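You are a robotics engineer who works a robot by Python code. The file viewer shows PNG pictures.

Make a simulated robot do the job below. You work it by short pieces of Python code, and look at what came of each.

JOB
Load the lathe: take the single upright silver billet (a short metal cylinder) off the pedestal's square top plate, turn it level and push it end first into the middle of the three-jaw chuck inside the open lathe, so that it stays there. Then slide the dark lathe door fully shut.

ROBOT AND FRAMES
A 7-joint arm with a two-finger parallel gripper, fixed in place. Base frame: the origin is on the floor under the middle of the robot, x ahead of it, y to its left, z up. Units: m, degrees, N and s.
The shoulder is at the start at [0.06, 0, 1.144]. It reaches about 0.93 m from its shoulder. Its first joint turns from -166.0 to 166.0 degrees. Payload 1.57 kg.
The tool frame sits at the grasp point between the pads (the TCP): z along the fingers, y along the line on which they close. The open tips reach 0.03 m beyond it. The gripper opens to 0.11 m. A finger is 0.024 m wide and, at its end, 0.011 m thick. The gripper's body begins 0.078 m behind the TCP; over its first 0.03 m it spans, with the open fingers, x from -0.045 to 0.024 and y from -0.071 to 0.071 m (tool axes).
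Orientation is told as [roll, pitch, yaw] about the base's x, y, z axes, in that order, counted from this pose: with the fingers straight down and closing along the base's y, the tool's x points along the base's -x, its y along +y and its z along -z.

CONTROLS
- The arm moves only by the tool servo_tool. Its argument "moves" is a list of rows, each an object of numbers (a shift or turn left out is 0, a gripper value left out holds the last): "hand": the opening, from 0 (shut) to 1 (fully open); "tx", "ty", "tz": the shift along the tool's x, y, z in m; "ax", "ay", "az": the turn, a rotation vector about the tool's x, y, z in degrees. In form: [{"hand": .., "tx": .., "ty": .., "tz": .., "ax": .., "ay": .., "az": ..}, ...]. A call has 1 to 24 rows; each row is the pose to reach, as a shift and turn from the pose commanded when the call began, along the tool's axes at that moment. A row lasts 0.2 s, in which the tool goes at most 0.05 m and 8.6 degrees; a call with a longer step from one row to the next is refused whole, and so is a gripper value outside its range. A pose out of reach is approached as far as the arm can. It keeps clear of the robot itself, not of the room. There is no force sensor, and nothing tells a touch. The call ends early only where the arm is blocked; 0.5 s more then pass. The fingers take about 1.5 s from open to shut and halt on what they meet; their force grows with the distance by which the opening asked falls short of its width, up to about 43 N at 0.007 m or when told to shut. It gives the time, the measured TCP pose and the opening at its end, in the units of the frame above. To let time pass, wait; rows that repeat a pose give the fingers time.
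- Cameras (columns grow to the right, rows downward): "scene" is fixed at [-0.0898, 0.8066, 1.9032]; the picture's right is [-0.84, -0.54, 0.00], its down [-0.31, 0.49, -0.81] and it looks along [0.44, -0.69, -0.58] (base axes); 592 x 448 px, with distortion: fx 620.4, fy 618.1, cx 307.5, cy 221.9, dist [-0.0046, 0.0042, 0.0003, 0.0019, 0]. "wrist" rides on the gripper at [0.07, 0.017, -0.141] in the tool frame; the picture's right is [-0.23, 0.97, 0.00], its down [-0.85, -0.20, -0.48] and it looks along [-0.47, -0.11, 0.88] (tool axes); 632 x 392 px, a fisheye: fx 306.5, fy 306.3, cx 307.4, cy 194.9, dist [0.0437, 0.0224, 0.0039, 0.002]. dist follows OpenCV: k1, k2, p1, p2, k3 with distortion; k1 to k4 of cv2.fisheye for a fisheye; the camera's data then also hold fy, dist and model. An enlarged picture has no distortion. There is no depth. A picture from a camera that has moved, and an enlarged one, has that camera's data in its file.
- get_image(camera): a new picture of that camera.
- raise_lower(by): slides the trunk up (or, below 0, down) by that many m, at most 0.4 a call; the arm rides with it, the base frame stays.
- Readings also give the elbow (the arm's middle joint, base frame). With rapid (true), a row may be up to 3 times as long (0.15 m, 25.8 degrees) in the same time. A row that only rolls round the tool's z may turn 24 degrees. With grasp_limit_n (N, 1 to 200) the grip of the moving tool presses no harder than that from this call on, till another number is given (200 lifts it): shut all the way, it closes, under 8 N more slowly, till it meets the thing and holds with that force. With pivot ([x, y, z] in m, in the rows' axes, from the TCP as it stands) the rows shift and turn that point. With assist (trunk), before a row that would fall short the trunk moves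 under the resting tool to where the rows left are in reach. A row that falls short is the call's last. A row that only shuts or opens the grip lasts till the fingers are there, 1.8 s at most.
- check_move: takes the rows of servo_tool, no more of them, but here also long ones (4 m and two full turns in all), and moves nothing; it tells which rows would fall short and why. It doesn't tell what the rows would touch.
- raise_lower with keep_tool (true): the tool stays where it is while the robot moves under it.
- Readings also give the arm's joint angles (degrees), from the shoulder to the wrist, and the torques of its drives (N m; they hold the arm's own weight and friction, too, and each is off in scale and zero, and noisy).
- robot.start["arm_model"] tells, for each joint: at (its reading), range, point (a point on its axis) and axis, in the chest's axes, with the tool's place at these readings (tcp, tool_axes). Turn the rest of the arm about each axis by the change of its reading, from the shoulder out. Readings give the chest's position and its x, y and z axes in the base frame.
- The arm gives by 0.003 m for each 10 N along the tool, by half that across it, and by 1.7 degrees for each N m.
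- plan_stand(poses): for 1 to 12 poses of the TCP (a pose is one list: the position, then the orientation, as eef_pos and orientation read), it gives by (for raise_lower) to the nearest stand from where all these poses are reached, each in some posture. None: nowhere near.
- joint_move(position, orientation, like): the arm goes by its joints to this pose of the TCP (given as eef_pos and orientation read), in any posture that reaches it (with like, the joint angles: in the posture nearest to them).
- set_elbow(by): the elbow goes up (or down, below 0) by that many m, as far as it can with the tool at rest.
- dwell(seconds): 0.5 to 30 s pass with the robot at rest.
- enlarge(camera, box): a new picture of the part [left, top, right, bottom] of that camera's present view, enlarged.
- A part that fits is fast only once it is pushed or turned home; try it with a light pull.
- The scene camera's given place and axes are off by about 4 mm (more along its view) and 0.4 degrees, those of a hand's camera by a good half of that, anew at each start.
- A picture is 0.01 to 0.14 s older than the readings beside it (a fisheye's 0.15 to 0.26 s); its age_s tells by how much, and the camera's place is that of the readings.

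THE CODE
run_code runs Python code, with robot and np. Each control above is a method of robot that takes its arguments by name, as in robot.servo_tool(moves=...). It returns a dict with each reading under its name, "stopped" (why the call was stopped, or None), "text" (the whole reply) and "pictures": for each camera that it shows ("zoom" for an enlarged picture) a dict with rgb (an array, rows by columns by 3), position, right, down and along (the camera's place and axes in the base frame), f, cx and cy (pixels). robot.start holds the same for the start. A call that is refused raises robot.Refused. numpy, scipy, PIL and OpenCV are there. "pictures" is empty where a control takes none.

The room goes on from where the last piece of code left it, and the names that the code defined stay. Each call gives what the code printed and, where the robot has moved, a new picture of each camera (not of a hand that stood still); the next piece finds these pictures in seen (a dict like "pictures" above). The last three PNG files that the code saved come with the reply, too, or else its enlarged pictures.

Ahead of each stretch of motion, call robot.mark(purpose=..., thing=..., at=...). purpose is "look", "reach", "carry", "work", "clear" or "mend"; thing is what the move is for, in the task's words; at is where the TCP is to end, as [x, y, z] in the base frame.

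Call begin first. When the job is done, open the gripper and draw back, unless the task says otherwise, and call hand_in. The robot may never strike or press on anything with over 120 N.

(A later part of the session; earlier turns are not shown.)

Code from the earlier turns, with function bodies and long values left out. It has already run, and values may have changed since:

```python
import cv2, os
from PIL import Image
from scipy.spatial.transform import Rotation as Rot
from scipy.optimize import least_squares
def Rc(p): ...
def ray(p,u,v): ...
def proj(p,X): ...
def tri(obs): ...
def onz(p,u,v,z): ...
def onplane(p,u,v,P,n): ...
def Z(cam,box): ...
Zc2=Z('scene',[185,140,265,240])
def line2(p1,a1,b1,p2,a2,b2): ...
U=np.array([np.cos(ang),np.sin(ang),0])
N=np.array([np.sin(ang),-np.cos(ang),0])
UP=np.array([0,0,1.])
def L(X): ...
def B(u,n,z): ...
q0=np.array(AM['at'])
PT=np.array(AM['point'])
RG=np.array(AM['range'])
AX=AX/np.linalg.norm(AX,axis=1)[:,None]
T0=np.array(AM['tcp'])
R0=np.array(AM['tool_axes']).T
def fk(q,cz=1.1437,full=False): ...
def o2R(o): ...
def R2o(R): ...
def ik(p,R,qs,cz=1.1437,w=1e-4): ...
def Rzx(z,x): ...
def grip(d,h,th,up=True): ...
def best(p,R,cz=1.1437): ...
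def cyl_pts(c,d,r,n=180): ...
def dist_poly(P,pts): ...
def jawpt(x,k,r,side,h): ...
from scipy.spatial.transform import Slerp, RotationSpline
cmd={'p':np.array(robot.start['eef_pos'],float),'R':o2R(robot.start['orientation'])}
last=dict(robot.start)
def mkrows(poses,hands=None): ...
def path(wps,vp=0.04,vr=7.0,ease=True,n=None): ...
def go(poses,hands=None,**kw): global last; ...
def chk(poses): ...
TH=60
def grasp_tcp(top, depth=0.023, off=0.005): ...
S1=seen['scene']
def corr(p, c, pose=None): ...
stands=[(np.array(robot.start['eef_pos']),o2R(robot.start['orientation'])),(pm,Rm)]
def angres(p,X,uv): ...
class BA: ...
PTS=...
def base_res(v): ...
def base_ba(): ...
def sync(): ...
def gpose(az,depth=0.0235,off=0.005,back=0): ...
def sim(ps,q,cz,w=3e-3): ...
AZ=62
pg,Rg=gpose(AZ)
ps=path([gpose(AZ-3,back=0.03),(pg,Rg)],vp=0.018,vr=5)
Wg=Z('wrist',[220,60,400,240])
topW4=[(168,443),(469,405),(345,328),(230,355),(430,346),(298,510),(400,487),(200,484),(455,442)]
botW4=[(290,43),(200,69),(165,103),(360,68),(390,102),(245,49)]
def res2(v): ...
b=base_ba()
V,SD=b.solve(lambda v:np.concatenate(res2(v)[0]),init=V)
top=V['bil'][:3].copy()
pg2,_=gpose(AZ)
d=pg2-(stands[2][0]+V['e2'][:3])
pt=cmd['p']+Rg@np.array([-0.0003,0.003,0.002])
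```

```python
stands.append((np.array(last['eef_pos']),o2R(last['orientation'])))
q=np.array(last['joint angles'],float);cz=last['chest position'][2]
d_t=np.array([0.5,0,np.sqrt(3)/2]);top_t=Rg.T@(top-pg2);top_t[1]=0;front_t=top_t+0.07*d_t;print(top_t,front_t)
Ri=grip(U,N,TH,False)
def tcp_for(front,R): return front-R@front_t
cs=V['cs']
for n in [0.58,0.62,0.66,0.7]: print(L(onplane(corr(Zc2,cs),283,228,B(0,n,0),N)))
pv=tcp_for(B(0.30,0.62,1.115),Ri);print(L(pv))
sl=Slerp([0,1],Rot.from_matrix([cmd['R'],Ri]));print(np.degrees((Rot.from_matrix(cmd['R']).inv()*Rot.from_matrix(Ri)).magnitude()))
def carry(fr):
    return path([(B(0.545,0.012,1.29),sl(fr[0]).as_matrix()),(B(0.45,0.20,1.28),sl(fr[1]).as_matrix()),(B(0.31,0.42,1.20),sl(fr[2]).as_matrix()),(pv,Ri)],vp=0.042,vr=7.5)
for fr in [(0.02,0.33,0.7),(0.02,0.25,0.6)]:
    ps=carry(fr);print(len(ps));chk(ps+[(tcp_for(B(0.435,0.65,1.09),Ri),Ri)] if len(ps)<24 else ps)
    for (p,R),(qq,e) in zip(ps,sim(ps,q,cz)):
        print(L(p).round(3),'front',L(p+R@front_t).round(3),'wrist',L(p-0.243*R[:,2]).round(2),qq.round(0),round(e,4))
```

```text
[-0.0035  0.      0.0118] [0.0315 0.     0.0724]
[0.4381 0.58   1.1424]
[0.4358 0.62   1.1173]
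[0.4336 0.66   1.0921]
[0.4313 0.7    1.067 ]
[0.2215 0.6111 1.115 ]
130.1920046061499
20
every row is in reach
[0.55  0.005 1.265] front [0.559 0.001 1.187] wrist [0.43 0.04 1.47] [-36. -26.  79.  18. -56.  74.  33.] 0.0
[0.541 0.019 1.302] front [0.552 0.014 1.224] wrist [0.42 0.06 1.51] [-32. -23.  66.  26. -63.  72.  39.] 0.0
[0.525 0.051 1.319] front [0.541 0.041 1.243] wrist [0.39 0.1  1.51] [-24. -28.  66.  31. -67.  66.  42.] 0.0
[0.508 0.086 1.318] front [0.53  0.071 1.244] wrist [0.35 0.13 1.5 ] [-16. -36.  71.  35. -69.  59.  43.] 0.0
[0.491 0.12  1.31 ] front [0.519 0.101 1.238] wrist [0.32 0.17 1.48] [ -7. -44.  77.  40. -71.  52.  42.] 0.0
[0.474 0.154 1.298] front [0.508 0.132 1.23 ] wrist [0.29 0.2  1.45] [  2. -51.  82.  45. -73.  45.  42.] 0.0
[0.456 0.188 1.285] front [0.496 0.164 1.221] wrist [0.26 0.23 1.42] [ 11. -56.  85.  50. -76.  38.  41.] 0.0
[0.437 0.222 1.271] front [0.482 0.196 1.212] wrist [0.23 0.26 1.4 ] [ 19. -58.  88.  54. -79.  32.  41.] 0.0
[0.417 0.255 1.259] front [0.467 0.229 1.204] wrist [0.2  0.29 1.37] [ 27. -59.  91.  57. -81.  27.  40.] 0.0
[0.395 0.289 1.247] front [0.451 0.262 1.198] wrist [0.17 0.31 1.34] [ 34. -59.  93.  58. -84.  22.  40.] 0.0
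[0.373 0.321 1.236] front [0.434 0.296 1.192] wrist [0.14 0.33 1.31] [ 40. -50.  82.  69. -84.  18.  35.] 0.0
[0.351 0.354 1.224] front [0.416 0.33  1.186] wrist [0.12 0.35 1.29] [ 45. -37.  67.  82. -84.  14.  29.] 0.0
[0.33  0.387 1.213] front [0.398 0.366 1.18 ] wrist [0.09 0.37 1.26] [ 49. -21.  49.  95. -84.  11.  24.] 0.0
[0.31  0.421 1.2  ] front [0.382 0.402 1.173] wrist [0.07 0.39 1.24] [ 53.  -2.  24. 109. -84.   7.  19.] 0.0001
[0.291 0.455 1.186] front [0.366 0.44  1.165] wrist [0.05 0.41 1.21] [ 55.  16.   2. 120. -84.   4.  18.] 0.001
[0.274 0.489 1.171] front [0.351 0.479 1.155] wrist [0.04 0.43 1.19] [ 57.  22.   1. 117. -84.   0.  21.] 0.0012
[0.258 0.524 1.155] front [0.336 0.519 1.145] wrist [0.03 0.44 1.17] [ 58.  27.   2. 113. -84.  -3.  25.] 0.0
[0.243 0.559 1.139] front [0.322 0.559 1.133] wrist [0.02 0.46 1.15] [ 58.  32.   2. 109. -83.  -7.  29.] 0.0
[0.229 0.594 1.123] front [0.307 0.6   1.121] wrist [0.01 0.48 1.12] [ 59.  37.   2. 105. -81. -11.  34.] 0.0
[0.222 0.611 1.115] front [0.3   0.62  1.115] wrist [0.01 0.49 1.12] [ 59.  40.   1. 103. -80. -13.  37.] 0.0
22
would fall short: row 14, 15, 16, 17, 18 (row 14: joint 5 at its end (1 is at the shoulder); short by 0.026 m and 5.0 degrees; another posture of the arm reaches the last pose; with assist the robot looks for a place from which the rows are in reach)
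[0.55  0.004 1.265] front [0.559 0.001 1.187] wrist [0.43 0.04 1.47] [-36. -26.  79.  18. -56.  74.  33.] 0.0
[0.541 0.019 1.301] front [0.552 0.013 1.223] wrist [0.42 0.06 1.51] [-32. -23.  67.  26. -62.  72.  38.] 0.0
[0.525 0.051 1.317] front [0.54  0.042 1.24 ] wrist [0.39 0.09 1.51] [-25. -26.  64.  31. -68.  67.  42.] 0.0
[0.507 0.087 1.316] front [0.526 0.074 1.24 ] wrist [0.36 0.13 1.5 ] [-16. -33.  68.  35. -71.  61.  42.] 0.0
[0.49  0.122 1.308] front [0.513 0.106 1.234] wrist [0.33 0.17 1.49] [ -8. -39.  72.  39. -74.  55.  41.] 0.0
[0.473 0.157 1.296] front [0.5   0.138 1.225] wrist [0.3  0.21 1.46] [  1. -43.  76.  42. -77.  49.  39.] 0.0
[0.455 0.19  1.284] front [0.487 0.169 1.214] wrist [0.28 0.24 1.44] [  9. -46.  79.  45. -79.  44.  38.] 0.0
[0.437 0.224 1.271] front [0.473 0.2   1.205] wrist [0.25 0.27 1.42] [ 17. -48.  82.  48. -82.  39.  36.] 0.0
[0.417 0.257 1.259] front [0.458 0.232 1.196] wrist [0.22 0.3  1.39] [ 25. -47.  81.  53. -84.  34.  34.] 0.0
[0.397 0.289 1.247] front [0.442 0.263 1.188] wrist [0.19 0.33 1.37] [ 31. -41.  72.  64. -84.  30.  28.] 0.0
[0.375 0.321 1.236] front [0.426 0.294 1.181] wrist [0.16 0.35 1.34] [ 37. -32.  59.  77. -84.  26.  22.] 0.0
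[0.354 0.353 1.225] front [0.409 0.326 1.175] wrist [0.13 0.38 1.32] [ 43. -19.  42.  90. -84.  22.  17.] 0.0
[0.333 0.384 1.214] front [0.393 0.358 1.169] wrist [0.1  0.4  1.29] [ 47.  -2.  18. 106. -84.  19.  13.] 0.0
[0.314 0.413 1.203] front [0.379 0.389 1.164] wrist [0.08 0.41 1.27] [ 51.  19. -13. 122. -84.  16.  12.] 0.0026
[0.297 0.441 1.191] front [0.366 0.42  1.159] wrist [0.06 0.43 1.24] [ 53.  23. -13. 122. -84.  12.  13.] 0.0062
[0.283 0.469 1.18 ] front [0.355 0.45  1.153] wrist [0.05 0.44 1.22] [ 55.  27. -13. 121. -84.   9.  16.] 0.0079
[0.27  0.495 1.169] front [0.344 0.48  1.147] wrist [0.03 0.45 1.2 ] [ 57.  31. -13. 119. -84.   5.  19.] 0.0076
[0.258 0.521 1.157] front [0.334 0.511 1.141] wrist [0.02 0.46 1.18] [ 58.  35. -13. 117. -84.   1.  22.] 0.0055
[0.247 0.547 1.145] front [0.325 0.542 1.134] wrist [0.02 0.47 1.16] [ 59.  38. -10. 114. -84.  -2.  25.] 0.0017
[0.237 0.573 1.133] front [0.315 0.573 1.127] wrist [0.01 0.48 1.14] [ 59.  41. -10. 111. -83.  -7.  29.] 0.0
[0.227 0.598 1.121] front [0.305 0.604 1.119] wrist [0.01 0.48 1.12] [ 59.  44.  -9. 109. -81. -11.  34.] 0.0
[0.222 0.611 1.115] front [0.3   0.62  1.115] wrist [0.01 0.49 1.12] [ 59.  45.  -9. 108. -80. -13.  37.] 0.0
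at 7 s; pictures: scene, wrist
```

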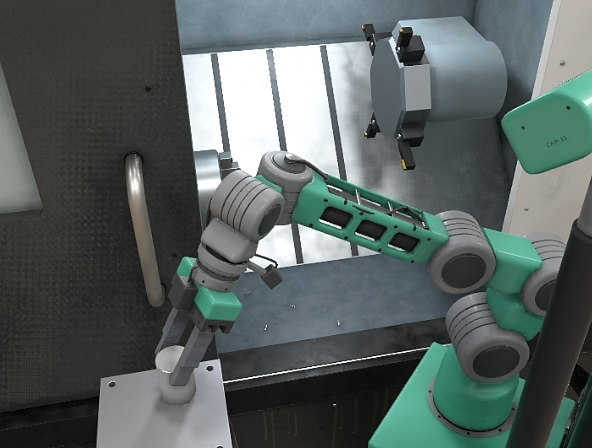

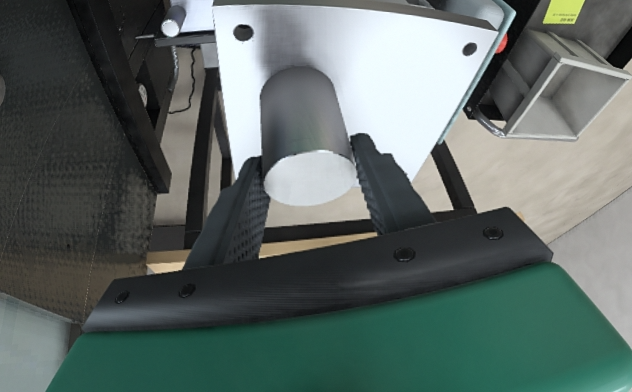

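```python
pv=tcp_for(B(0.335,0.62,1.115),Ri)
def yawed(fr,y): return Rot.from_euler('z',y,degrees=True).as_matrix()@sl(fr).as_matrix()
wps=[(B(0.548,0.012,1.285),yawed(0.01,0)),(B(0.46,0.21,1.275),yawed(0.33,-10)),(B(0.32,0.44,1.195),yawed(0.72,-14)),(pv,Ri)]
ps=path(wps,vp=0.042,vr=7.5);print(len(ps));chk(ps+[(tcp_for(B(0.435,0.65,1.09),Ri),Ri)])
for (p,R),(qq,e) in zip(ps,sim(ps,q,cz)):
    print(L(p).round(3),'front',L(p+R@front_t).round(3),'cam',L(p+R@[0.07,0.017,-0.141]).round(2),'wrist',L(p-0.243*R[:,2]).round(2),qq.round(0),round(e,4))
```

```text
21
every row is in reach
[0.551 0.006 1.265] front [0.56  0.003 1.187] cam [0.42 0.03 1.35] wrist [0.43 0.04 1.48] [-36. -25.  78.  18. -57.  74.  33.] 0.0
[0.544 0.022 1.303] front [0.554 0.017 1.225] cam [0.41 0.04 1.39] wrist [0.42 0.06 1.51] [-32. -21.  63.  27. -63.  73.  38.] 0.0
[0.531 0.053 1.322] front [0.546 0.045 1.244] cam [0.39 0.07 1.4 ] wrist [0.4  0.09 1.52] [-26. -25.  62.  31. -66.  68.  42.] 0.0
[0.519 0.084 1.322] front [0.539 0.072 1.246] cam [0.38 0.09 1.39] wrist [0.37 0.12 1.51] [-19. -33.  69.  34. -65.  63.  42.] 0.0
[0.506 0.113 1.315] front [0.532 0.099 1.241] cam [0.36 0.11 1.37] wrist [0.34 0.15 1.49] [-13. -42.  76.  37. -64.  58.  41.] 0.0
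[0.493 0.142 1.304] front [0.525 0.126 1.234] cam [0.34 0.13 1.36] wrist [0.32 0.17 1.47] [ -7. -51.  82.  42. -63.  52.  41.] 0.0
[0.48  0.171 1.292] front [0.517 0.153 1.225] cam [0.33 0.14 1.34] wrist [0.29 0.19 1.44] [ -0. -59.  87.  48. -62.  47.  41.] 0.0
[0.466 0.199 1.28 ] front [0.508 0.182 1.216] cam [0.32 0.16 1.32] wrist [0.27 0.21 1.42] [  6. -66.  91.  53. -62.  41.  41.] 0.0
[0.45  0.228 1.268] front [0.498 0.211 1.208] cam [0.3  0.18 1.3 ] wrist [0.24 0.23 1.39] [ 12. -72.  94.  59. -63.  36.  42.] 0.0
[0.433 0.256 1.257] front [0.487 0.241 1.201] cam [0.29 0.19 1.28] wrist [0.22 0.24 1.37] [ 19. -76.  95.  65. -63.  30.  42.] 0.0
[0.414 0.286 1.247] front [0.473 0.272 1.196] cam [0.28 0.21 1.26] wrist [0.19 0.26 1.34] [ 25. -78.  95.  71. -64.  24.  42.] 0.0
[0.395 0.316 1.237] front [0.458 0.305 1.191] cam [0.26 0.23 1.25] wrist [0.17 0.27 1.32] [ 31. -79.  95.  76. -64.  19.  43.] 0.0
[0.374 0.347 1.227] front [0.442 0.34  1.187] cam [0.25 0.25 1.24] wrist [0.15 0.29 1.3 ] [ 37. -77.  95.  79. -65.  14.  43.] 0.0
[0.353 0.381 1.216] front [0.424 0.377 1.182] cam [0.24 0.27 1.22] wrist [0.13 0.31 1.27] [ 42. -73.  95.  80. -67.   9.  43.] 0.0
[0.333 0.415 1.204] front [0.406 0.415 1.176] cam [0.22 0.3  1.21] wrist [0.11 0.33 1.25] [ 46. -66.  95.  78. -68.   4.  43.] 0.0
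[0.315 0.45  1.191] front [0.391 0.452 1.168] cam [0.21 0.33 1.2 ] wrist [0.09 0.35 1.22] [ 49. -56.  95.  73. -69.   0.  44.] 0.0
[0.3   0.486 1.176] front [0.377 0.489 1.158] cam [0.2  0.36 1.18] wrist [0.08 0.38 1.2 ] [ 51. -45.  95.  66. -70.  -3.  45.] 0.0
[0.286 0.522 1.159] front [0.364 0.526 1.146] cam [0.19 0.39 1.17] wrist [0.07 0.41 1.18] [ 52. -33.  94.  58. -71.  -6.  48.] 0.0
[0.274 0.557 1.142] front [0.352 0.563 1.134] cam [0.18 0.43 1.15] wrist [0.06 0.44 1.15] [ 53. -20.  91.  50. -72.  -8.  51.] 0.0
[0.262 0.593 1.124] front [0.341 0.601 1.122] cam [0.17 0.46 1.14] wrist [0.05 0.47 1.13] [ 54.  -7.  87.  43. -72. -10.  55.] 0.0
[0.257 0.611 1.115] front [0.335 0.62  1.115] cam [0.17 0.48 1.13] wrist [0.05 0.49 1.12] [ 54.  -1.  85.  40. -72. -12.  58.] 0.0
at 7 s; pictures: scene, wrist
```

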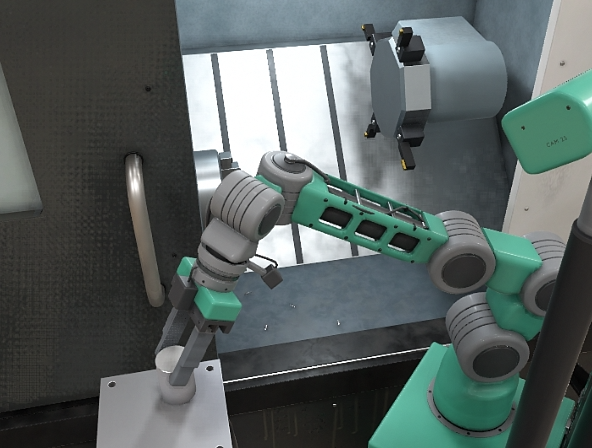

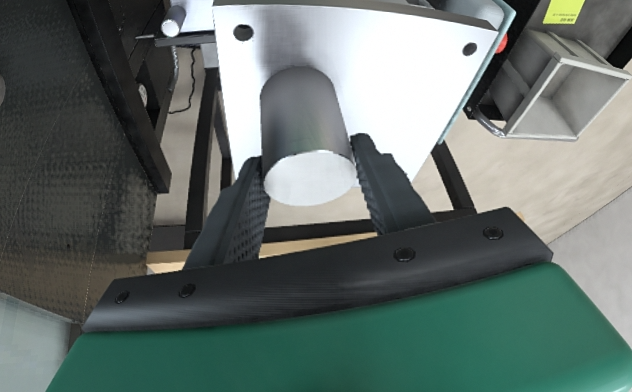

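```python
wps[2]=(B(0.305,0.44,1.195),yawed(0.72,-14))
ps=path(wps,vp=0.04,vr=7.2);print(len(ps))
t=robot.check_move(moves=mkrows(ps))['text'];print(t)
if t.startswith('every'):
    robot.mark(purpose='carry',thing='silver billet',at=pv.tolist())
    r=go(ps)
```

```text
22
every row is in reach
clock: 9.5
eef_pos: [0.4217, 0.3185, 1.3218]
orientation: [8.5, -37.5, 46.7]
opening: 0.0504
joint angles: [-23.1, -40.6, 74.1, 43.4, -51.4, 61.1, 27.6]
joint torques: [0.58, -8.6, -11.09, -9.43, 0.42, -1.13, 0.05]
elbow: [0.0739, 0.0034, 1.4006]
joints allow a turn about the tool's z of: [160.0, -220.0]
trunk travel left (down, up): [-0.576, 0.014]
chest position: [-0.0001, 0.0002, 1.1696]
chest axes: [[1.0, 0.0001, 0.0001], [-0.0001, 1.0, 0.0004], [-0.0001, -0.0004, 1.0]]
stopped in row 6: the arm was blocked (arm near the robot's body); the commanded pose is now the measured one
stopped stopped in row 6: the arm was blocked (arm near the robot's body); the commanded pose is now the measured one L [0.5233 0.0739 1.3218] errL [ 0.2668 -0.5372  0.2068] rot errL [-71.8048 -55.4926  71.5545]
at 10 s; pictures: scene, wrist
```

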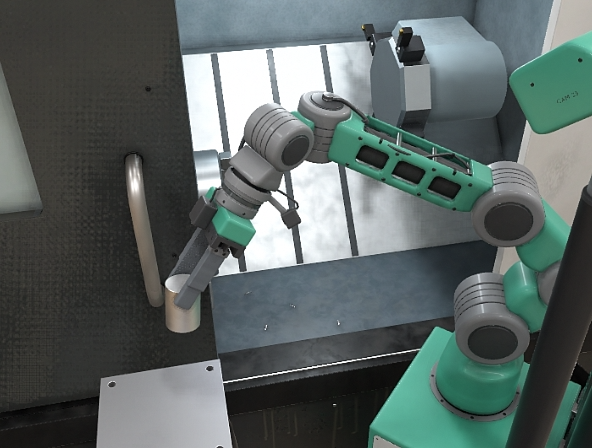

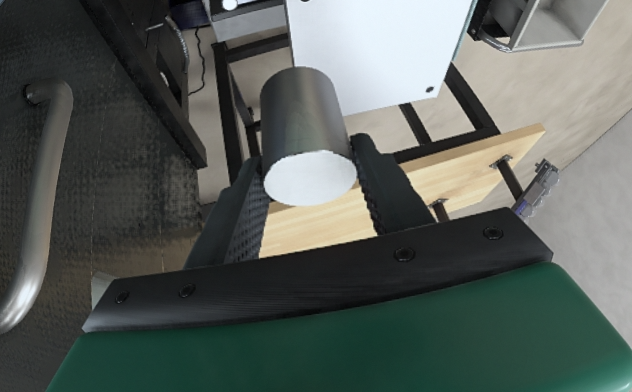

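```python
sync();q=np.array(last['joint angles'],float);cz=last['chest position'][2]
def manifold(p,R,q,cz,j3s):
    out=[];x=np.r_[q[:2],q[3:]]
    for j3 in j3s:
        def f(x):
            qq=np.r_[x[:2],j3,x[2:]];a,b=fk(qq,cz);return np.r_[a-p,0.3*Rot.from_matrix(b@R.T).as_rotvec()]
        s=least_squares(f,x);x=s.x;qq=np.r_[x[:2],j3,x[2:]];out.append(qq);print(qq.round(0),round(np.linalg.norm(s.fun),4),fk(qq,cz,True)[2][3])
    return out
ms=manifold(cmd['p'],cmd['R'],q,cz,[74,60,45,30,15,0,-13])
wps=[(B(0.47,0.23,1.275),yawed(0.33,-6)),(B(0.32,0.46,1.19),yawed(0.72,-10)),(pv,Ri)]
ps=path(wps,vp=0.04,vr=7.2)
for qs in [ms[3],ms[5]]:
  print()
  for (p,R),(qq,e) in zip(ps,sim(ps,qs,cz)):
    print(L(p).round(3),'front',L(p+R@front_t).round(3),'wrist',L(p-0.243*R[:,2]).round(2),qq.round(0),round(e,4))
```

```text
[-23. -41.  74.  44. -52.  61.  28.] 0.0 [0.0732 0.0055 1.3986]
[-24. -37.  60.  59. -44.  58.  21.] 0.0 [ 0.0602 -0.0001  1.424 ]
[-25. -31.  45.  72. -39.  55.  16.] 0.0 [ 0.0522 -0.0037  1.4464]
[-25. -25.  30.  83. -36.  53.  13.] 0.0 [ 0.0478 -0.0059  1.464 ]
[-26. -17.  15.  93. -35.  52.  11.] 0.0 [ 0.0454 -0.0072  1.4767]
[-26. -10.   0. 101. -34.  51.  10.] 0.0 [ 0.0442 -0.0078  1.4841]
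[-26.  -3. -13. 108. -33.  50.   9.] 0.0 [ 0.0439 -0.008   1.4863]

[0.519 0.091 1.317] front [0.54  0.078 1.242] wrist [0.37 0.13 1.5 ] [-22. -26.  31.  85. -38.  50.  13.] 0.0
[0.509 0.126 1.306] front [0.535 0.11  1.234] wrist [0.34 0.16 1.48] [-14. -29.  32.  90. -43.  43.  15.] 0.0
[0.498 0.16  1.296] front [0.53  0.142 1.226] wrist [0.32 0.2  1.46] [ -6. -31.  34.  94. -46.  37.  16.] 0.0
[0.486 0.194 1.286] front [0.523 0.174 1.219] wrist [0.3  0.22 1.43] [  1. -32.  35.  97. -50.  32.  16.] 0.0
[0.472 0.226 1.276] front [0.515 0.205 1.213] wrist [0.27 0.25 1.41] [  8. -33.  37.  99. -53.  26.  17.] 0.0
[0.456 0.257 1.267] front [0.504 0.236 1.208] wrist [0.25 0.27 1.39] [ 15. -33.  39. 102. -57.  21.  17.] 0.0
[0.437 0.287 1.257] front [0.491 0.267 1.202] wrist [0.22 0.29 1.37] [ 22. -33.  40. 104. -59.  17.  17.] 0.0
[0.418 0.316 1.247] front [0.476 0.298 1.197] wrist [0.19 0.3  1.34] [ 28. -32.  42. 105. -62.  12.  17.] 0.0
[0.397 0.345 1.237] front [0.46  0.33  1.192] wrist [0.17 0.32 1.32] [ 33. -30.  44. 106. -65.   8.  16.] 0.0
[0.376 0.374 1.226] front [0.443 0.362 1.186] wrist [0.15 0.33 1.29] [ 39. -27.  46. 106. -68.   5.  16.] 0.0
[0.355 0.404 1.214] front [0.425 0.394 1.179] wrist [0.13 0.35 1.27] [ 43. -23.  48. 104. -70.   1.  17.] 0.0
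[0.335 0.434 1.202] front [0.408 0.428 1.172] wrist [0.11 0.37 1.25] [ 47. -18.  49. 101. -72.  -2.  18.] 0.0
[0.317 0.465 1.188] front [0.392 0.461 1.164] wrist [0.09 0.39 1.22] [ 49. -12.  50.  98. -74.  -5.  20.] 0.0
[0.301 0.497 1.173] front [0.378 0.496 1.154] wrist [0.08 0.41 1.2 ] [ 51.  -5.  51.  93. -75.  -7.  22.] 0.0
[0.287 0.529 1.157] front [0.365 0.531 1.144] wrist [0.07 0.43 1.17] [ 53.   3.  50.  87. -77. -10.  26.] 0.0
[0.274 0.562 1.14 ] front [0.353 0.566 1.133] wrist [0.06 0.45 1.15] [ 53.  11.  49.  81. -77. -12.  31.] 0.0
[0.262 0.595 1.123] front [0.341 0.602 1.121] wrist [0.05 0.48 1.13] [ 54.  19.  47.  76. -77. -15.  37.] 0.0
[0.257 0.611 1.115] front [0.335 0.62  1.115] wrist [0.05 0.49 1.12] [ 54.  22.  46.  73. -77. -16.  40.] 0.0

[0.519 0.091 1.317] front [0.54  0.078 1.242] wrist [0.37 0.13 1.5 ] [-22. -12.   1. 104. -36.  47.  10.] 0.0
[0.509 0.126 1.306] front [0.535 0.11  1.234] wrist [0.34 0.16 1.48] [-14. -14.   2. 108. -40.  41.  12.] 0.0
[0.498 0.16  1.296] front [0.53  0.142 1.226] wrist [0.32 0.2  1.46] [ -6. -15.   3. 112. -44.  35.  13.] 0.0
[0.486 0.194 1.286] front [0.523 0.174 1.219] wrist [0.3  0.22 1.43] [  1. -16.   5. 115. -48.  29.  13.] 0.0
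[0.472 0.226 1.276] front [0.515 0.205 1.213] wrist [0.27 0.25 1.41] [  8. -16.   6. 118. -52.  24.  13.] 0.0
[0.456 0.257 1.267] front [0.504 0.236 1.208] wrist [0.25 0.27 1.39] [ 15. -16.   8. 120. -55.  19.  13.] 0.0
[0.437 0.287 1.257] front [0.491 0.267 1.202] wrist [0.22 0.29 1.37] [ 22. -15.   9. 122. -58.  14.  12.] 0.0
[0.418 0.316 1.247] front [0.476 0.298 1.197] wrist [0.19 0.3  1.34] [ 28. -14.  11. 124. -61.  10.  12.] 0.0
[0.397 0.345 1.237] front [0.46  0.33  1.192] wrist [0.17 0.32 1.32] [ 33. -12.  13. 124. -64.   6.  11.] 0.0
[0.376 0.374 1.226] front [0.443 0.362 1.186] wrist [0.15 0.33 1.29] [ 39.  -8.  15. 124. -67.   2.  11.] 0.0
[0.355 0.404 1.214] front [0.425 0.394 1.179] wrist [0.13 0.35 1.27] [ 43.  -4.  17. 123. -70.  -1.  11.] 0.0
[0.335 0.434 1.202] front [0.408 0.428 1.172] wrist [0.11 0.37 1.25] [ 47.   1.  18. 120. -72.  -4.  11.] 0.0
[0.317 0.465 1.188] front [0.392 0.461 1.164] wrist [0.09 0.39 1.22] [ 49.   7.  20. 117. -75.  -7.  13.] 0.0
[0.301 0.497 1.173] front [0.378 0.496 1.154] wrist [0.08 0.41 1.2 ] [ 51.  13.  20. 112. -76.  -9.  16.] 0.0
[0.287 0.529 1.157] front [0.365 0.531 1.144] wrist [0.07 0.43 1.17] [ 53.  20.  20. 107. -78. -11.  20.] 0.0
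[0.274 0.562 1.14 ] front [0.353 0.566 1.133] wrist [0.06 0.45 1.15] [ 53.  27.  20. 101. -79. -14.  25.] 0.0
[0.262 0.595 1.123] front [0.341 0.602 1.121] wrist [0.05 0.48 1.13] [ 54.  33.  19.  95. -79. -16.  31.] 0.0
[0.257 0.611 1.115] front [0.335 0.62  1.115] wrist [0.05 0.49 1.12] [ 54.  37.  18.  92. -78. -17.  34.] 0.0
at 10 s; pictures: none, as the robot has not moved
```

```python
robot.mark(purpose='mend',thing='silver billet',at=cmd['p'].tolist())
r=robot.set_elbow(by=0.078);print(r['text']);last=r
q=np.array(last['joint angles'],float);cz=last['chest position'][2]
print('drift',np.array(r['eef_pos'])-cmd['p'])
wps=[(B(0.46,0.23,1.275),yawed(0.33,-8)),(B(0.305,0.46,1.19),yawed(0.72,-13)),(pv,Ri)]
ps=path(wps,vp=0.04,vr=7.2)
o=sim(ps,q,cz);print(np.array([a for a,e in o]).round(0)[::3])
t=robot.check_move(moves=mkrows(ps))['text'];print(t)
if t.startswith('every') and min(a[1] for a,e in o)>-32:
    robot.mark(purpose='carry',thing='silver billet',at=pv.tolist())
    r=go(ps)
```

```text
clock: 10.9
eef_pos: [0.4227, 0.3199, 1.3211]
orientation: [8.4, -37.5, 46.8]
opening: 0.0504
joint angles: [-23.1, -40.6, 74.1, 43.4, -51.5, 61.1, 27.5]
joint torques: [0.74, -8.87, -11.15, -10.22, 0.44, -1.14, 0.01]
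elbow: [0.0739, 0.0034, 1.4006]
trunk travel left (down, up): [-0.576, 0.014]
chest position: [-0.0001, -0.0002, 1.1692]
chest axes: [[1.0, 0.0, -0.0001], [0.0, 1.0, -0.0002], [0.0001, 0.0002, 1.0]]
drift [ 0.001   0.0014 -0.0007]
[[-19. -44.  76.  46. -52.  58.  28.]
 [  2. -59.  85.  60. -58.  41.  30.]
 [ 23. -68.  90.  72. -64.  25.  32.]
 [ 40. -67.  95.  78. -69.  12.  33.]
 [ 51. -46.  95.  71. -72.  -0.  34.]
 [ 54. -11.  90.  49. -74.  -9.  44.]]
every row is in reach
at 11 s; pictures: scene, wrist
```

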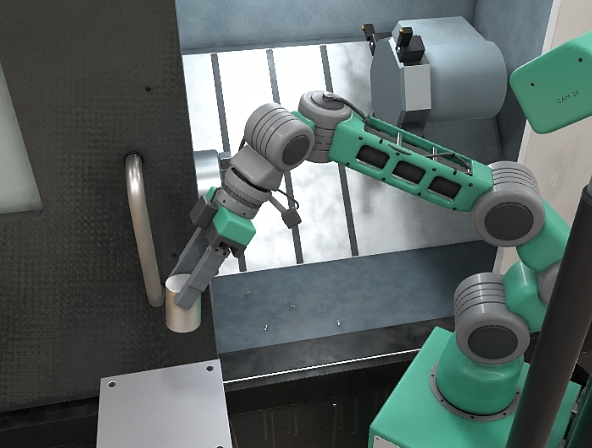

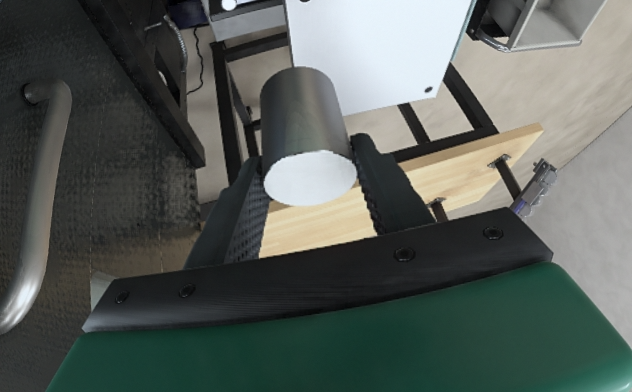

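```python
def jline(qa,qb,cz,n=8):
    for s_ in np.linspace(0,1,n+1):
        qq=qa+(qb-qa)*s_;p,R=fk(qq,cz);print(L(p).round(3),'front',L(p+R@front_t).round(3),'d',L(R@d_t).round(2),qq.round(0))
pj=B(0.385,0.29,1.255);Rj=yawed(0.5,-10)
qj,e=ik(pj,Rj,[25,-12,8,122,-60,12,12],cz,w=1e-3);qj,e=ik(pj,Rj,qj,cz);print(qj,e)
jline(q,qj,cz)
wps=[(B(0.305,0.46,1.19),yawed(0.74,-11)),(pv,Ri)]
sv=dict(cmd);cmd['p'],cmd['R']=pj,Rj;ps=path(wps,vp=0.04,vr=7.2);cmd.update(sv)
for (p,R),(qq,e) in zip(ps,sim(ps,qj,cz)):
    print(L(p).round(3),'front',L(p+R@front_t).round(3),'wrist',L(p-0.243*R[:,2]).round(2),qq.round(0),round(e,4))
```

```text
[ 33.4246 -21.2851   8.4989 133.2072 -64.8986  10.0224  14.5648] 1.966141956810722e-11
[0.525 0.073 1.321] front [0.543 0.062 1.245] d [ 0.12 -0.13 -0.98] [-23. -41.  74.  43. -52.  61.  28.]
[0.52  0.109 1.31 ] front [0.54  0.094 1.235] d [ 0.15 -0.19 -0.97] [-16. -38.  66.  55. -53.  55.  26.]
[0.51  0.143 1.3  ] front [0.534 0.123 1.227] d [ 0.19 -0.25 -0.95] [ -9. -36.  58.  66. -55.  48.  24.]
[0.496 0.174 1.29 ] front [0.524 0.151 1.22 ] d [ 0.24 -0.3  -0.92] [ -2. -33.  49.  77. -57.  42.  23.]
[0.479 0.202 1.282] front [0.512 0.177 1.215] d [ 0.32 -0.34 -0.88] [  5. -31.  41.  88. -58.  36.  21.]
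[0.458 0.227 1.274] front [0.498 0.202 1.211] d [ 0.41 -0.36 -0.84] [ 12. -29.  33. 100. -60.  29.  19.]
[0.436 0.25  1.267] front [0.483 0.226 1.209] d [ 0.51 -0.36 -0.78] [ 19. -26.  25. 111. -62.  23.  18.]
[0.411 0.271 1.261] front [0.466 0.25  1.208] d [ 0.61 -0.34 -0.72] [ 26. -24.  17. 122. -63.  16.  16.]
[0.385 0.29  1.255] front [0.446 0.274 1.208] d [ 0.71 -0.28 -0.65] [ 33. -21.   8. 133. -65.  10.  15.]
[0.377 0.306 1.249] front [0.44  0.291 1.204] wrist [0.15 0.28 1.33] [ 36. -19.  10. 133. -67.   8.  14.] 0.0
[0.361 0.338 1.238] front [0.427 0.325 1.198] wrist [0.13 0.3  1.31] [ 41. -15.  12. 132. -69.   5.  12.] 0.0
[0.345 0.37  1.226] front [0.415 0.36  1.19 ] wrist [0.12 0.32 1.29] [ 45. -10.  14. 130. -71.   2.  11.] 0.0
[0.33  0.402 1.214] front [0.402 0.395 1.183] wrist [0.1  0.34 1.26] [ 48.  -5.  16. 128. -73.  -2.  11.] 0.0
[0.316 0.434 1.201] front [0.39  0.43  1.175] wrist [0.09 0.36 1.24] [ 50.   0.  17. 124. -74.  -5.  11.] 0.0
[0.303 0.466 1.187] front [0.379 0.465 1.165] wrist [0.08 0.38 1.22] [ 52.   7.  18. 120. -75.  -8.  13.] 0.0
[0.291 0.498 1.172] front [0.368 0.5   1.155] wrist [0.07 0.4  1.19] [ 53.  13.  19. 115. -77. -10.  16.] 0.0
[0.28  0.531 1.156] front [0.358 0.534 1.144] wrist [0.06 0.43 1.17] [ 53.  20.  19. 109. -78. -12.  20.] 0.0
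[0.271 0.563 1.14 ] front [0.349 0.568 1.133] wrist [0.05 0.45 1.15] [ 54.  27.  18. 103. -79. -14.  25.] 0.0
[0.261 0.595 1.123] front [0.34  0.602 1.121] wrist [0.05 0.48 1.13] [ 54.  34.  17.  97. -79. -16.  31.] 0.0
[0.257 0.611 1.115] front [0.335 0.62  1.115] wrist [0.05 0.49 1.12] [ 54.  38.  16.  94. -79. -17.  34.] 0.0
at 11 s; pictures: none, as the robot has not moved
```

```python
robot.mark(purpose='carry',thing='silver billet',at=pv.tolist())
r=robot.joint_move(position=pj.tolist(),orientation=R2o(Rj).tolist(),like=qj.tolist());print(r['text']);last=r
q=np.array(last['joint angles'],float);cz=last['chest position'][2]
if r['stopped'] is None and np.linalg.norm(np.array(r['eef_pos'])-pj)<0.006 and q[1]>-30:
    cmd['p'],cmd['R']=pj.copy(),Rj.copy()
    ps=path(wps,vp=0.04,vr=7.2)
    t=robot.check_move(moves=mkrows(ps))['text'];print(t)
    if t.startswith('every'): r=go(ps)
```

```text
clock: 12.7
eef_pos: [0.474, 0.2254, 1.2897]
orientation: [25.5, -40.5, 24.5]
opening: 0.0504
joint angles: [-0.4, -43.5, 74.3, 55.4, -63.7, 45.2, 31.5]
joint torques: [0.8, -7.89, -10.51, -9.46, 0.18, -1.48, 0.06]
elbow: [0.0652, -0.002, 1.3969]
trunk travel left (down, up): [-0.576, 0.014]
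chest position: [-0.0004, -0.0007, 1.1692]
chest axes: [[1.0, 0.0001, 0.0001], [-0.0001, 1.0, 0.0003], [-0.0001, -0.0003, 1.0]]
stopped: the arm was blocked (arm near the robot's body); the commanded pose is now the measured one
at 13 s; pictures: scene, wrist
```

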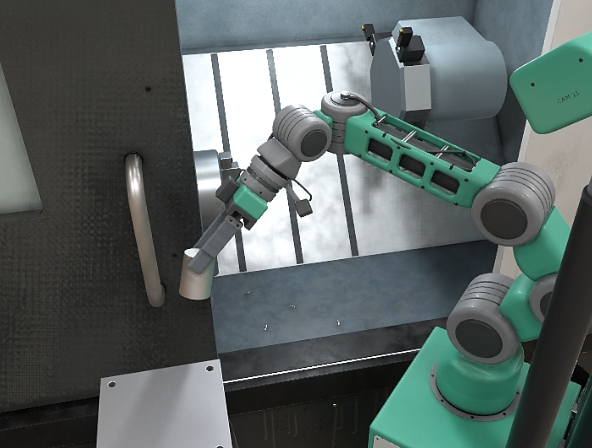

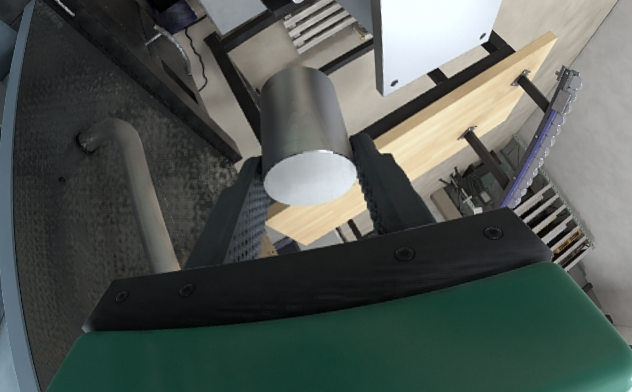

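```python
sync();q=np.array(last['joint angles'],float);cz=last['chest position'][2]
print('wrist',L(cmd['p']-0.243*cmd['R'][:,2]),'z',L(cmd['R'][:,2]))
sl2=Slerp([0,1],Rot.from_matrix([cmd['R'],Ri]))
def yw2(fr,y): return Rot.from_euler('z',y,degrees=True).as_matrix()@sl2(fr).as_matrix()
def fromwrist(w,R): return (B(*w)+0.243*R[:,2],R)
def show(ps,q,cz):
  for (p,R),(qq,e) in zip(ps,sim(ps,q,cz)):
    print(L(p).round(3),'front',L(p+R@front_t).round(3),'wrist',L(p-0.243*R[:,2]).round(2),qq.round(0),round(e,4))
for wps in ([fromwrist((0.225,0.32,1.42),yw2(0.15,-14)),fromwrist((0.10,0.435,1.31),yw2(0.55,-22)),(pv,Ri)],):
    ps=path(wps,vp=0.035,vr=6.5);print(len(ps));show(ps,q,cz);print(robot.check_move(moves=mkrows(ps))['text'])
```

```text
wrist [0.3241 0.2245 1.4565] z [ 0.7002 -0.1967 -0.6863]
19
[0.488 0.192 1.289] front [0.518 0.17  1.219] wrist [0.31 0.23 1.45] [  2. -45.  75.  57. -64.  44.  31.] 0.0
[0.474 0.223 1.287] front [0.508 0.201 1.219] wrist [0.29 0.26 1.44] [  8. -46.  76.  58. -65.  42.  32.] 0.0
[0.46  0.254 1.285] front [0.498 0.233 1.219] wrist [0.27 0.28 1.44] [ 13. -47.  77.  59. -65.  39.  32.] 0.0
[0.446 0.284 1.284] front [0.487 0.265 1.219] wrist [0.25 0.29 1.43] [ 17. -47.  77.  60. -65.  37.  33.] 0.0
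[0.432 0.315 1.283] front [0.477 0.297 1.22 ] wrist [0.23 0.31 1.42] [ 22. -47.  78.  60. -66.  35.  33.] 0.0
[0.418 0.345 1.283] front [0.466 0.33  1.223] wrist [0.21 0.33 1.42] [ 26. -46.  78.  60. -65.  32.  34.] 0.0
[0.403 0.375 1.284] front [0.455 0.363 1.226] wrist [0.2  0.35 1.41] [ 30. -46.  79.  60. -65.  29.  35.] 0.0
[0.387 0.405 1.284] front [0.443 0.396 1.229] wrist [0.18 0.36 1.4 ] [ 34. -44.  79.  60. -64.  26.  35.] 0.0
[0.372 0.435 1.284] front [0.432 0.429 1.232] wrist [0.16 0.38 1.39] [ 37. -43.  80.  60. -64.  22.  37.] 0.0
[0.356 0.464 1.281] front [0.419 0.462 1.234] wrist [0.14 0.39 1.37] [ 40. -41.  80.  59. -63.  18.  38.] 0.0
[0.34  0.492 1.276] front [0.407 0.493 1.233] wrist [0.13 0.41 1.35] [ 42. -38.  81.  58. -62.  14.  39.] 0.0
[0.326 0.518 1.267] front [0.395 0.521 1.23 ] wrist [0.11 0.42 1.33] [ 44. -35.  81.  57. -62.  10.  41.] 0.0
[0.312 0.541 1.254] front [0.383 0.546 1.221] wrist [0.1  0.44 1.31] [ 46. -31.  82.  56. -63.   6.  43.] 0.0
[0.299 0.559 1.235] front [0.373 0.566 1.209] wrist [0.09 0.45 1.28] [ 48. -25.  83.  54. -64.   2.  45.] 0.0
[0.288 0.574 1.213] front [0.364 0.581 1.192] wrist [0.08 0.46 1.25] [ 50. -19.  83.  52. -66.  -2.  47.] 0.0
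[0.278 0.587 1.187] front [0.356 0.594 1.172] wrist [0.07 0.47 1.21] [ 51. -13.  83.  49. -68.  -6.  48.] 0.0
[0.269 0.597 1.159] front [0.348 0.605 1.15 ] wrist [0.06 0.48 1.17] [ 53.  -5.  83.  46. -70.  -9.  49.] 0.0
[0.261 0.607 1.13 ] front [0.339 0.615 1.127] wrist [0.05 0.49 1.13] [ 54.   3.  82.  43. -73. -12.  51.] 0.0
[0.257 0.611 1.115] front [0.335 0.62  1.115] wrist [0.05 0.49 1.12] [ 54.   7.  82.  41. -74. -13.  52.] 0.0
every row is in reach
at 13 s; pictures: scene, wrist
```

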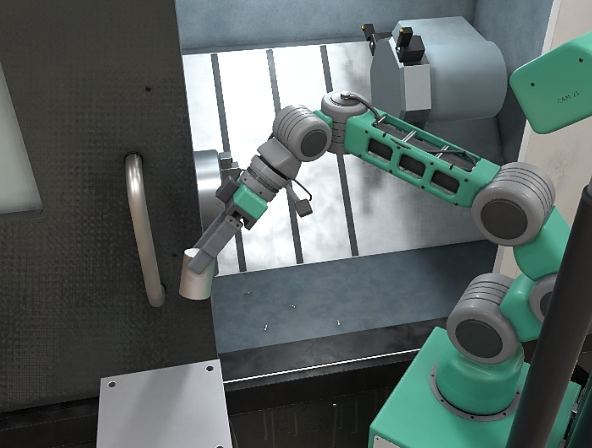

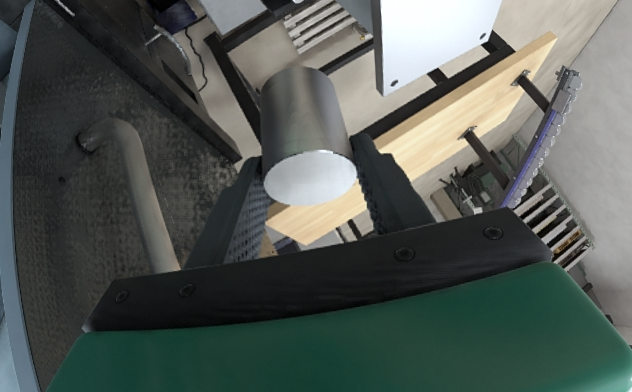

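```python
S6=seen['scene']
Zm=Z('scene',[420,20,592,240]);Zm2=Z('scene',[420,220,592,448])
im=np.hstack([cv2.resize(p['rgb'][30:180,480:592],None,fx=5,fy=5,interpolation=cv2.INTER_CUBIC) for p in (S1,S6)]);Image.fromarray(im).save('head.png')
for nm,pp in zip(['J1','J2','J3','J4','J5','J6','J7'],fk(q,cz,True)[2]): print(nm,pp,proj(S6,pp))
```

```text
{'position': array([-0.0898,  0.8066,  1.9032]), 'right': array([-0.8424, -0.5388,  0.    ]), 'down': array([-0.3125,  0.4886, -0.8146]), 'along': array([ 0.4389, -0.6862, -0.58  ]), 'f': 1265.4, 'cx': -43.7, 'cy': 413.3, 'age_s': 0.029, 'rgb': (450, 592, 3)}
{'position': array([-0.0898,  0.8066,  1.9032]), 'right': array([-0.8424, -0.5388,  0.    ]), 'down': array([-0.3125,  0.4886, -0.8146]), 'along': array([ 0.4389, -0.6862, -0.58  ]), 'f': 1221.4, 'cx': -21.6, 'cy': 3.8, 'age_s': 0.029, 'rgb': (450, 592, 3)}
J1 [ 0.06   -0.0001  1.0052] [[475.6129 379.5355]]
J2 [ 0.06   -0.0001  1.1693] [[490.899  314.7781]]
J3 [-0.0476 -0.0008  1.2827] [[573.8027 286.795 ]]
J4 [ 0.0643 -0.0001  1.398 ] [[514.6363 201.0857]]
J5 [0.3541 0.0019 1.4545] [[344.2438 119.8294]]
J6 [0.3877 0.0714 1.4568] [[303.6004 129.9704]]
J7 [0.4126 0.1158 1.4087] [[275.2683 164.1816]]
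at 13 s; pictures: head.png
```

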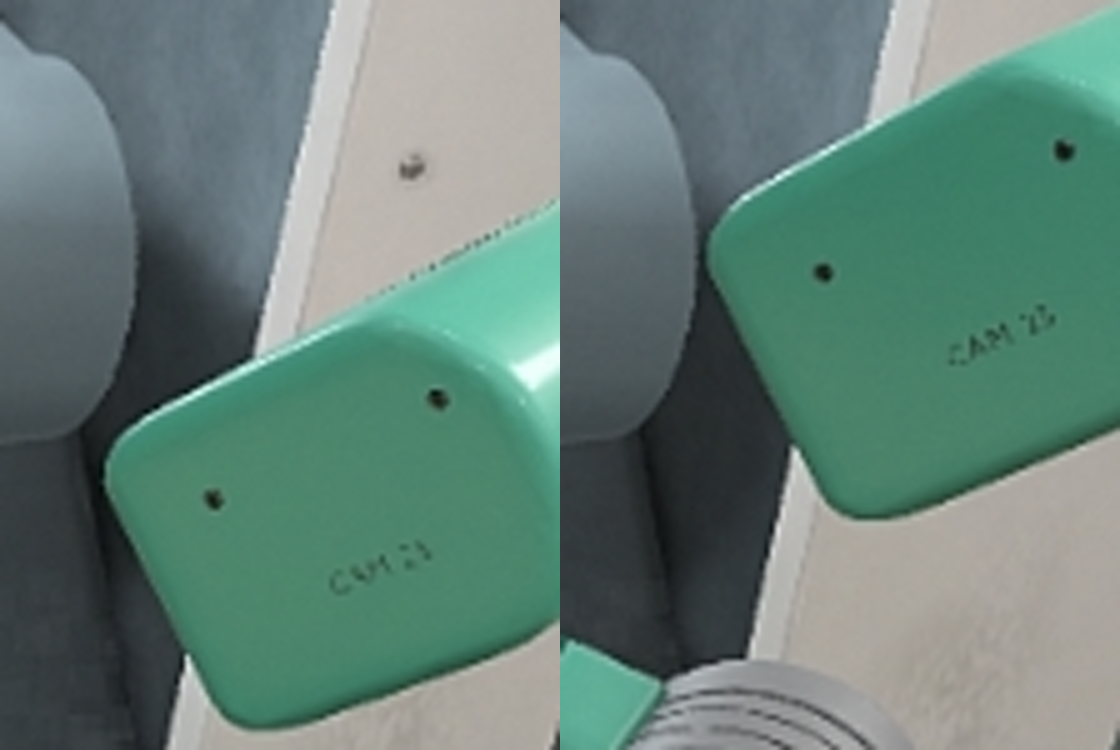

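```python
Sa=dict(S1);Sa['position']=S1['position']-[0,0,1.1213];Sb=dict(S6);Sb['position']=S6['position']-[0,0,1.1692]
print(tri([(Sa,522.2,129.4),(Sb,532.2,84.0)]),tri([(Sa,567,109.4),(Sb,580.4,59.6)]))
for y in [0.1,0.15,0.2,0.25,0.3]:
    print(y,[onplane(S6,u_,v_,[0,y,0],np.array([0,1.,0])) for u_,v_ in [(535,430),(585,240)]])
Zm=Z('scene',[440,170,592,330]);Zm2=Z('scene',[420,300,592,448])
```

```text
(array([0.0301, 0.2242, 0.4997]), [7.030455922863352e-05, 7.030455922865421e-05]) (array([-0.0071,  0.2319,  0.5338]), [8.063083886503557e-05, 8.06308388650252e-05])
0.1 [array([-0.0647,  0.1   ,  1.064 ]), array([-0.0482,  0.1   ,  1.4357])]
0.15 [array([-0.0665,  0.15  ,  1.1234]), array([-0.0512,  0.15  ,  1.4687])]
0.2 [array([-0.0683,  0.2   ,  1.1827]), array([-0.0541,  0.2   ,  1.5018])]
0.25 [array([-0.0701,  0.25  ,  1.2421]), array([-0.0571,  0.25  ,  1.5349])]
0.3 [array([-0.0718,  0.3   ,  1.3015]), array([-0.06 ,  0.3  ,  1.568])]
{'position': array([-0.0898,  0.8066,  1.9032]), 'right': array([-0.8424, -0.5388,  0.    ]), 'down': array([-0.3125,  0.4886, -0.8146]), 'along': array([ 0.4389, -0.6862, -0.58  ]), 'f': 1740.6, 'cx': -282.3, 'cy': 146.0, 'age_s': 0.029, 'rgb': (450, 592, 3)}
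{'position': array([-0.0898,  0.8066,  1.9032]), 'right': array([-0.8424, -0.5388,  0.    ]), 'down': array([-0.3125,  0.4886, -0.8146]), 'along': array([ 0.4389, -0.6862, -0.58  ]), 'f': 1880.4, 'cx': -304.7, 'cy': -237.2, 'age_s': 0.029, 'rgb': (450, 592, 3)}
at 13 s; pictures: 068_zoom.png, 069_zoom.png
```

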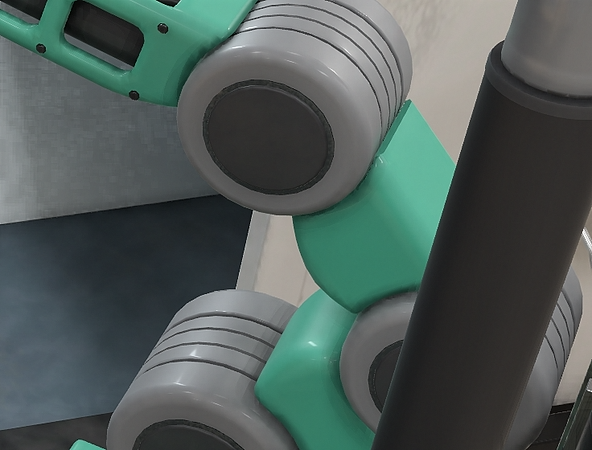

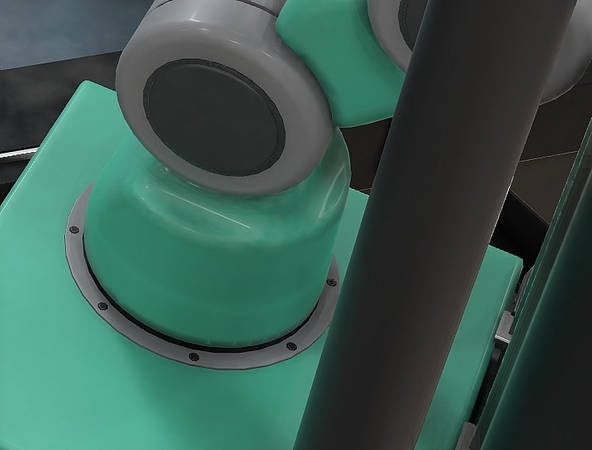

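```python
def fkJ(q,cz):
    R=np.eye(3);t=np.zeros(3);P=[];A=[]
    for i in range(7):
        P.append(R@PT[i]+t);A.append(R@AX[i])
        a=AX[i];th=np.radians(q[i]-q0[i]);K=np.array([[0,-a[2],a[1]],[a[2],0,-a[0]],[-a[1],a[0],0]])
        Ri=np.eye(3)+np.sin(th)*K+(1-np.cos(th))*K@K
        t=R@(PT[i]-Ri@PT[i])+t;R=R@Ri
    p=R@T0+t;P=np.array(P);A=np.array(A)
    return p+[0,0,cz],R@R0,np.vstack([np.cross(A,p-P).T,A.T]),P+[0,0,cz]
def fsim(ps,q,cz,W=np.ones(7),sub=3):
    q=np.array(q,float);out=[]
    for i,(p,R) in enumerate(ps):
        c=cz[i] if np.ndim(cz) else cz
        for it in range(8):
            a,b,J,P=fkJ(q,c);E=R@b.T;e=np.r_[p-a,0.5*np.array([E[2,1]-E[1,2],E[0,2]-E[2,0],E[1,0]-E[0,1]])]
            if np.linalg.norm(e)<1e-4: break
            w=W.copy()
            for k in range(3):
                Jw=J*w;dq=np.degrees(w*(Jw.T@np.linalg.solve(Jw@Jw.T+1e-5*np.eye(6),e)))
                bad=((q<=RG[:,0]+1e-6)&(dq<0))|((q>=RG[:,1]-1e-6)&(dq>0))
                if not bad.any(): break
                w=w*(~bad)
            dq*=min(1,6/np.abs(dq).max());q=np.clip(q+dq,RG[:,0],RG[:,1])
        a,b,J,P=fkJ(q,c);out.append((q.copy(),np.linalg.norm(a-p)+0.3*Rot.from_matrix(R@b.T).magnitude()))
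    return out
def clear(p,R):
    pts=[(p+R@front_t,0.027),(p+R@(top_t+0.035*d_t),0.027),(p+R@top_t,0.04),(p+R@[-0.01,0.05,-0.1],0.04),(p+R@[-0.01,-0.05,-0.1],0.04),(p+R@[0.07,0.017,-0.141],0.025)]
    m=1
    for X,r_ in pts:
        u,n,z=L(X)
        m=min(m,np.hypot(max(0.497-u,0),max(0.424-n,n-0.452,0))-r_,np.hypot(u-0.605,n-0.36)-0.015-r_)
    return m
wps0=[fromwrist((0.225,0.32,1.42),yw2(0.15,-14)),fromwrist((0.10,0.435,1.31),yw2(0.55,-22)),(pv,Ri)]
wps1=[fromwrist((0.245,0.325,1.47),yw2(0.03,-22)),fromwrist((0.11,0.45,1.36),yw2(0.42,-30)),(pv,Ri)]
wps2=[(B(0.41,0.31,1.27),yw2(0.25,-10)),(B(0.305,0.49,1.20),yw2(0.65,-13)),(pv,Ri)]
for nm,wps in [('0',wps0),('1',wps1),('2',wps2)]:
  ps=path(wps,vp=0.035,vr=6.5)
  for dz in [0,-0.08,-0.15]:
    qs=fsim([(cmd['p'],cmd['R'])]*8,q,cz+dz*np.arange(1,9)/8)[-1][0]
    o=fsim(ps,qs,cz+dz);Q=np.array([a for a,e in o])
    print(nm,dz,len(ps),'start',qs.round(0),'minJ2',Q[:,1].min().round(0),'minJ5',Q[:,4].min().round(0),'end',Q[-1].round(0),'err',round(max(e for a,e in o),4),'clear',round(min(clear(*a) for a in ps),3))
```

```text
0 0 19 start [ -0. -44.  74.  55. -64.  45.  31.] minJ2 -47.0 minJ5 -74.0 end [ 54.   7.  82.  41. -74. -13.  52.] err 0.0001 clear 0.033
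0 -0.08 19 start [  1. -29.  58.  47. -75.  49.  45.] minJ2 -35.0 minJ5 -75.0 end [ 54.  -2.  76.  49. -72. -11.  59.] err 0.0 clear 0.033
0 -0.15 19 start [  1.  -9.  27.  50. -84.  50.  57.] minJ2 -19.0 minJ5 -83.0 end [ 54.  -1.  54.  66. -71. -10.  62.] err 0.0 clear 0.033
1 0 21 start [ -0. -44.  74.  55. -64.  45.  31.] minJ2 -44.0 minJ5 -74.0 end [ 54.   7.  81.  42. -74. -13.  51.] err 0.0 clear 0.033
1 -0.08 21 start [  1. -29.  58.  47. -75.  49.  45.] minJ2 -29.0 minJ5 -76.0 end [ 54.  -2.  75.  50. -72. -11.  59.] err 0.0 clear 0.033
1 -0.15 21 start [  1.  -9.  27.  50. -84.  50.  57.] minJ2 -8.0 minJ5 -84.0 end [ 54.   4.  43.  74. -72. -11.  60.] err 0.0 clear 0.033
2 0 17 start [ -0. -44.  74.  55. -64.  45.  31.] minJ2 -57.0 minJ5 -73.0 end [ 54.   7.  84.  39. -73. -13.  53.] err 0.0 clear 0.057
2 -0.08 17 start [  1. -29.  58.  47. -75.  49.  45.] minJ2 -49.0 minJ5 -74.0 end [ 54.  -3.  78.  47. -72. -11.  60.] err 0.0001 clear 0.057
2 -0.15 17 start [  1.  -9.  27.  50. -84.  50.  57.] minJ2 -33.0 minJ5 -82.0 end [ 54.  -1.  55.  65. -71. -10.  63.] err 0.0 clear 0.057
at 13 s; pictures: none, as the robot has not moved
```

```python
robot.mark(purpose='mend',thing='silver billet',at=cmd['p'].tolist())
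r=robot.raise_lower(by=-0.13,keep_tool=True);print(r['text']);last=r
q=np.array(last['joint angles'],float);cz=last['chest position'][2]
print('drift',np.array(r['eef_pos'])-cmd['p'])
sync()
wps3=[fromwrist((0.21,0.315,1.425),yw2(0.15,-16)),fromwrist((0.085,0.43,1.32),yw2(0.55,-24)),(pv,Ri)]
for nm,wps in [('0',wps0),('3',wps3),('2',wps2)]:
    ps=path(wps,vp=0.035,vr=6.5)
    o=fsim(ps,q,cz);Q=np.array([a for a,e in o])
    print(nm,len(ps),'minJ2',Q[:,1].min().round(0),'minJ5',Q[:,4].min().round(0),'end',Q[-1].round(0),'err',round(max(e for a,e in o),4),'clear',round(min(clear(*a) for a in ps),3),robot.check_move(moves=mkrows(ps))['text'])
```

```text
clock: 15.7
eef_pos: [0.4735, 0.2269, 1.2902]
orientation: [25.5, -40.5, 24.5]
opening: 0.0504
joint angles: [0.1, -39.2, 72.4, 47.3, -69.7, 47.4, 39.1]
joint torques: [0.85, -8.65, -10.56, -9.51, 0.48, -1.46, -0.03]
elbow: [0.0783, -0.0008, 1.3697]
out of reach, approached as far as the arm can: row 1
trunk travel left (down, up): [-0.545, 0.045]
chest position: [0.0003, -0.0006, 1.1384]
chest axes: [[1.0, 0.0, -0.0002], [0.0, 1.0, -0.0002], [0.0002, 0.0002, 1.0]]
drift [-0.0005  0.0015  0.0005]
0 19 minJ2 -45.0 minJ5 -73.0 end [ 54.   2.  84.  40. -73. -12.  56.] err 0.0 clear 0.033 every row is in reach
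3 19 minJ2 -47.0 minJ5 -73.0 end [ 54.   2.  84.  40. -73. -12.  56.] err 0.0 clear 0.049 every row is in reach
2 17 minJ2 -57.0 minJ5 -73.0 end [ 54.   1.  86.  38. -73. -12.  57.] err 0.0 clear 0.057 every row is in reach
at 16 s; pictures: scene, wrist
```

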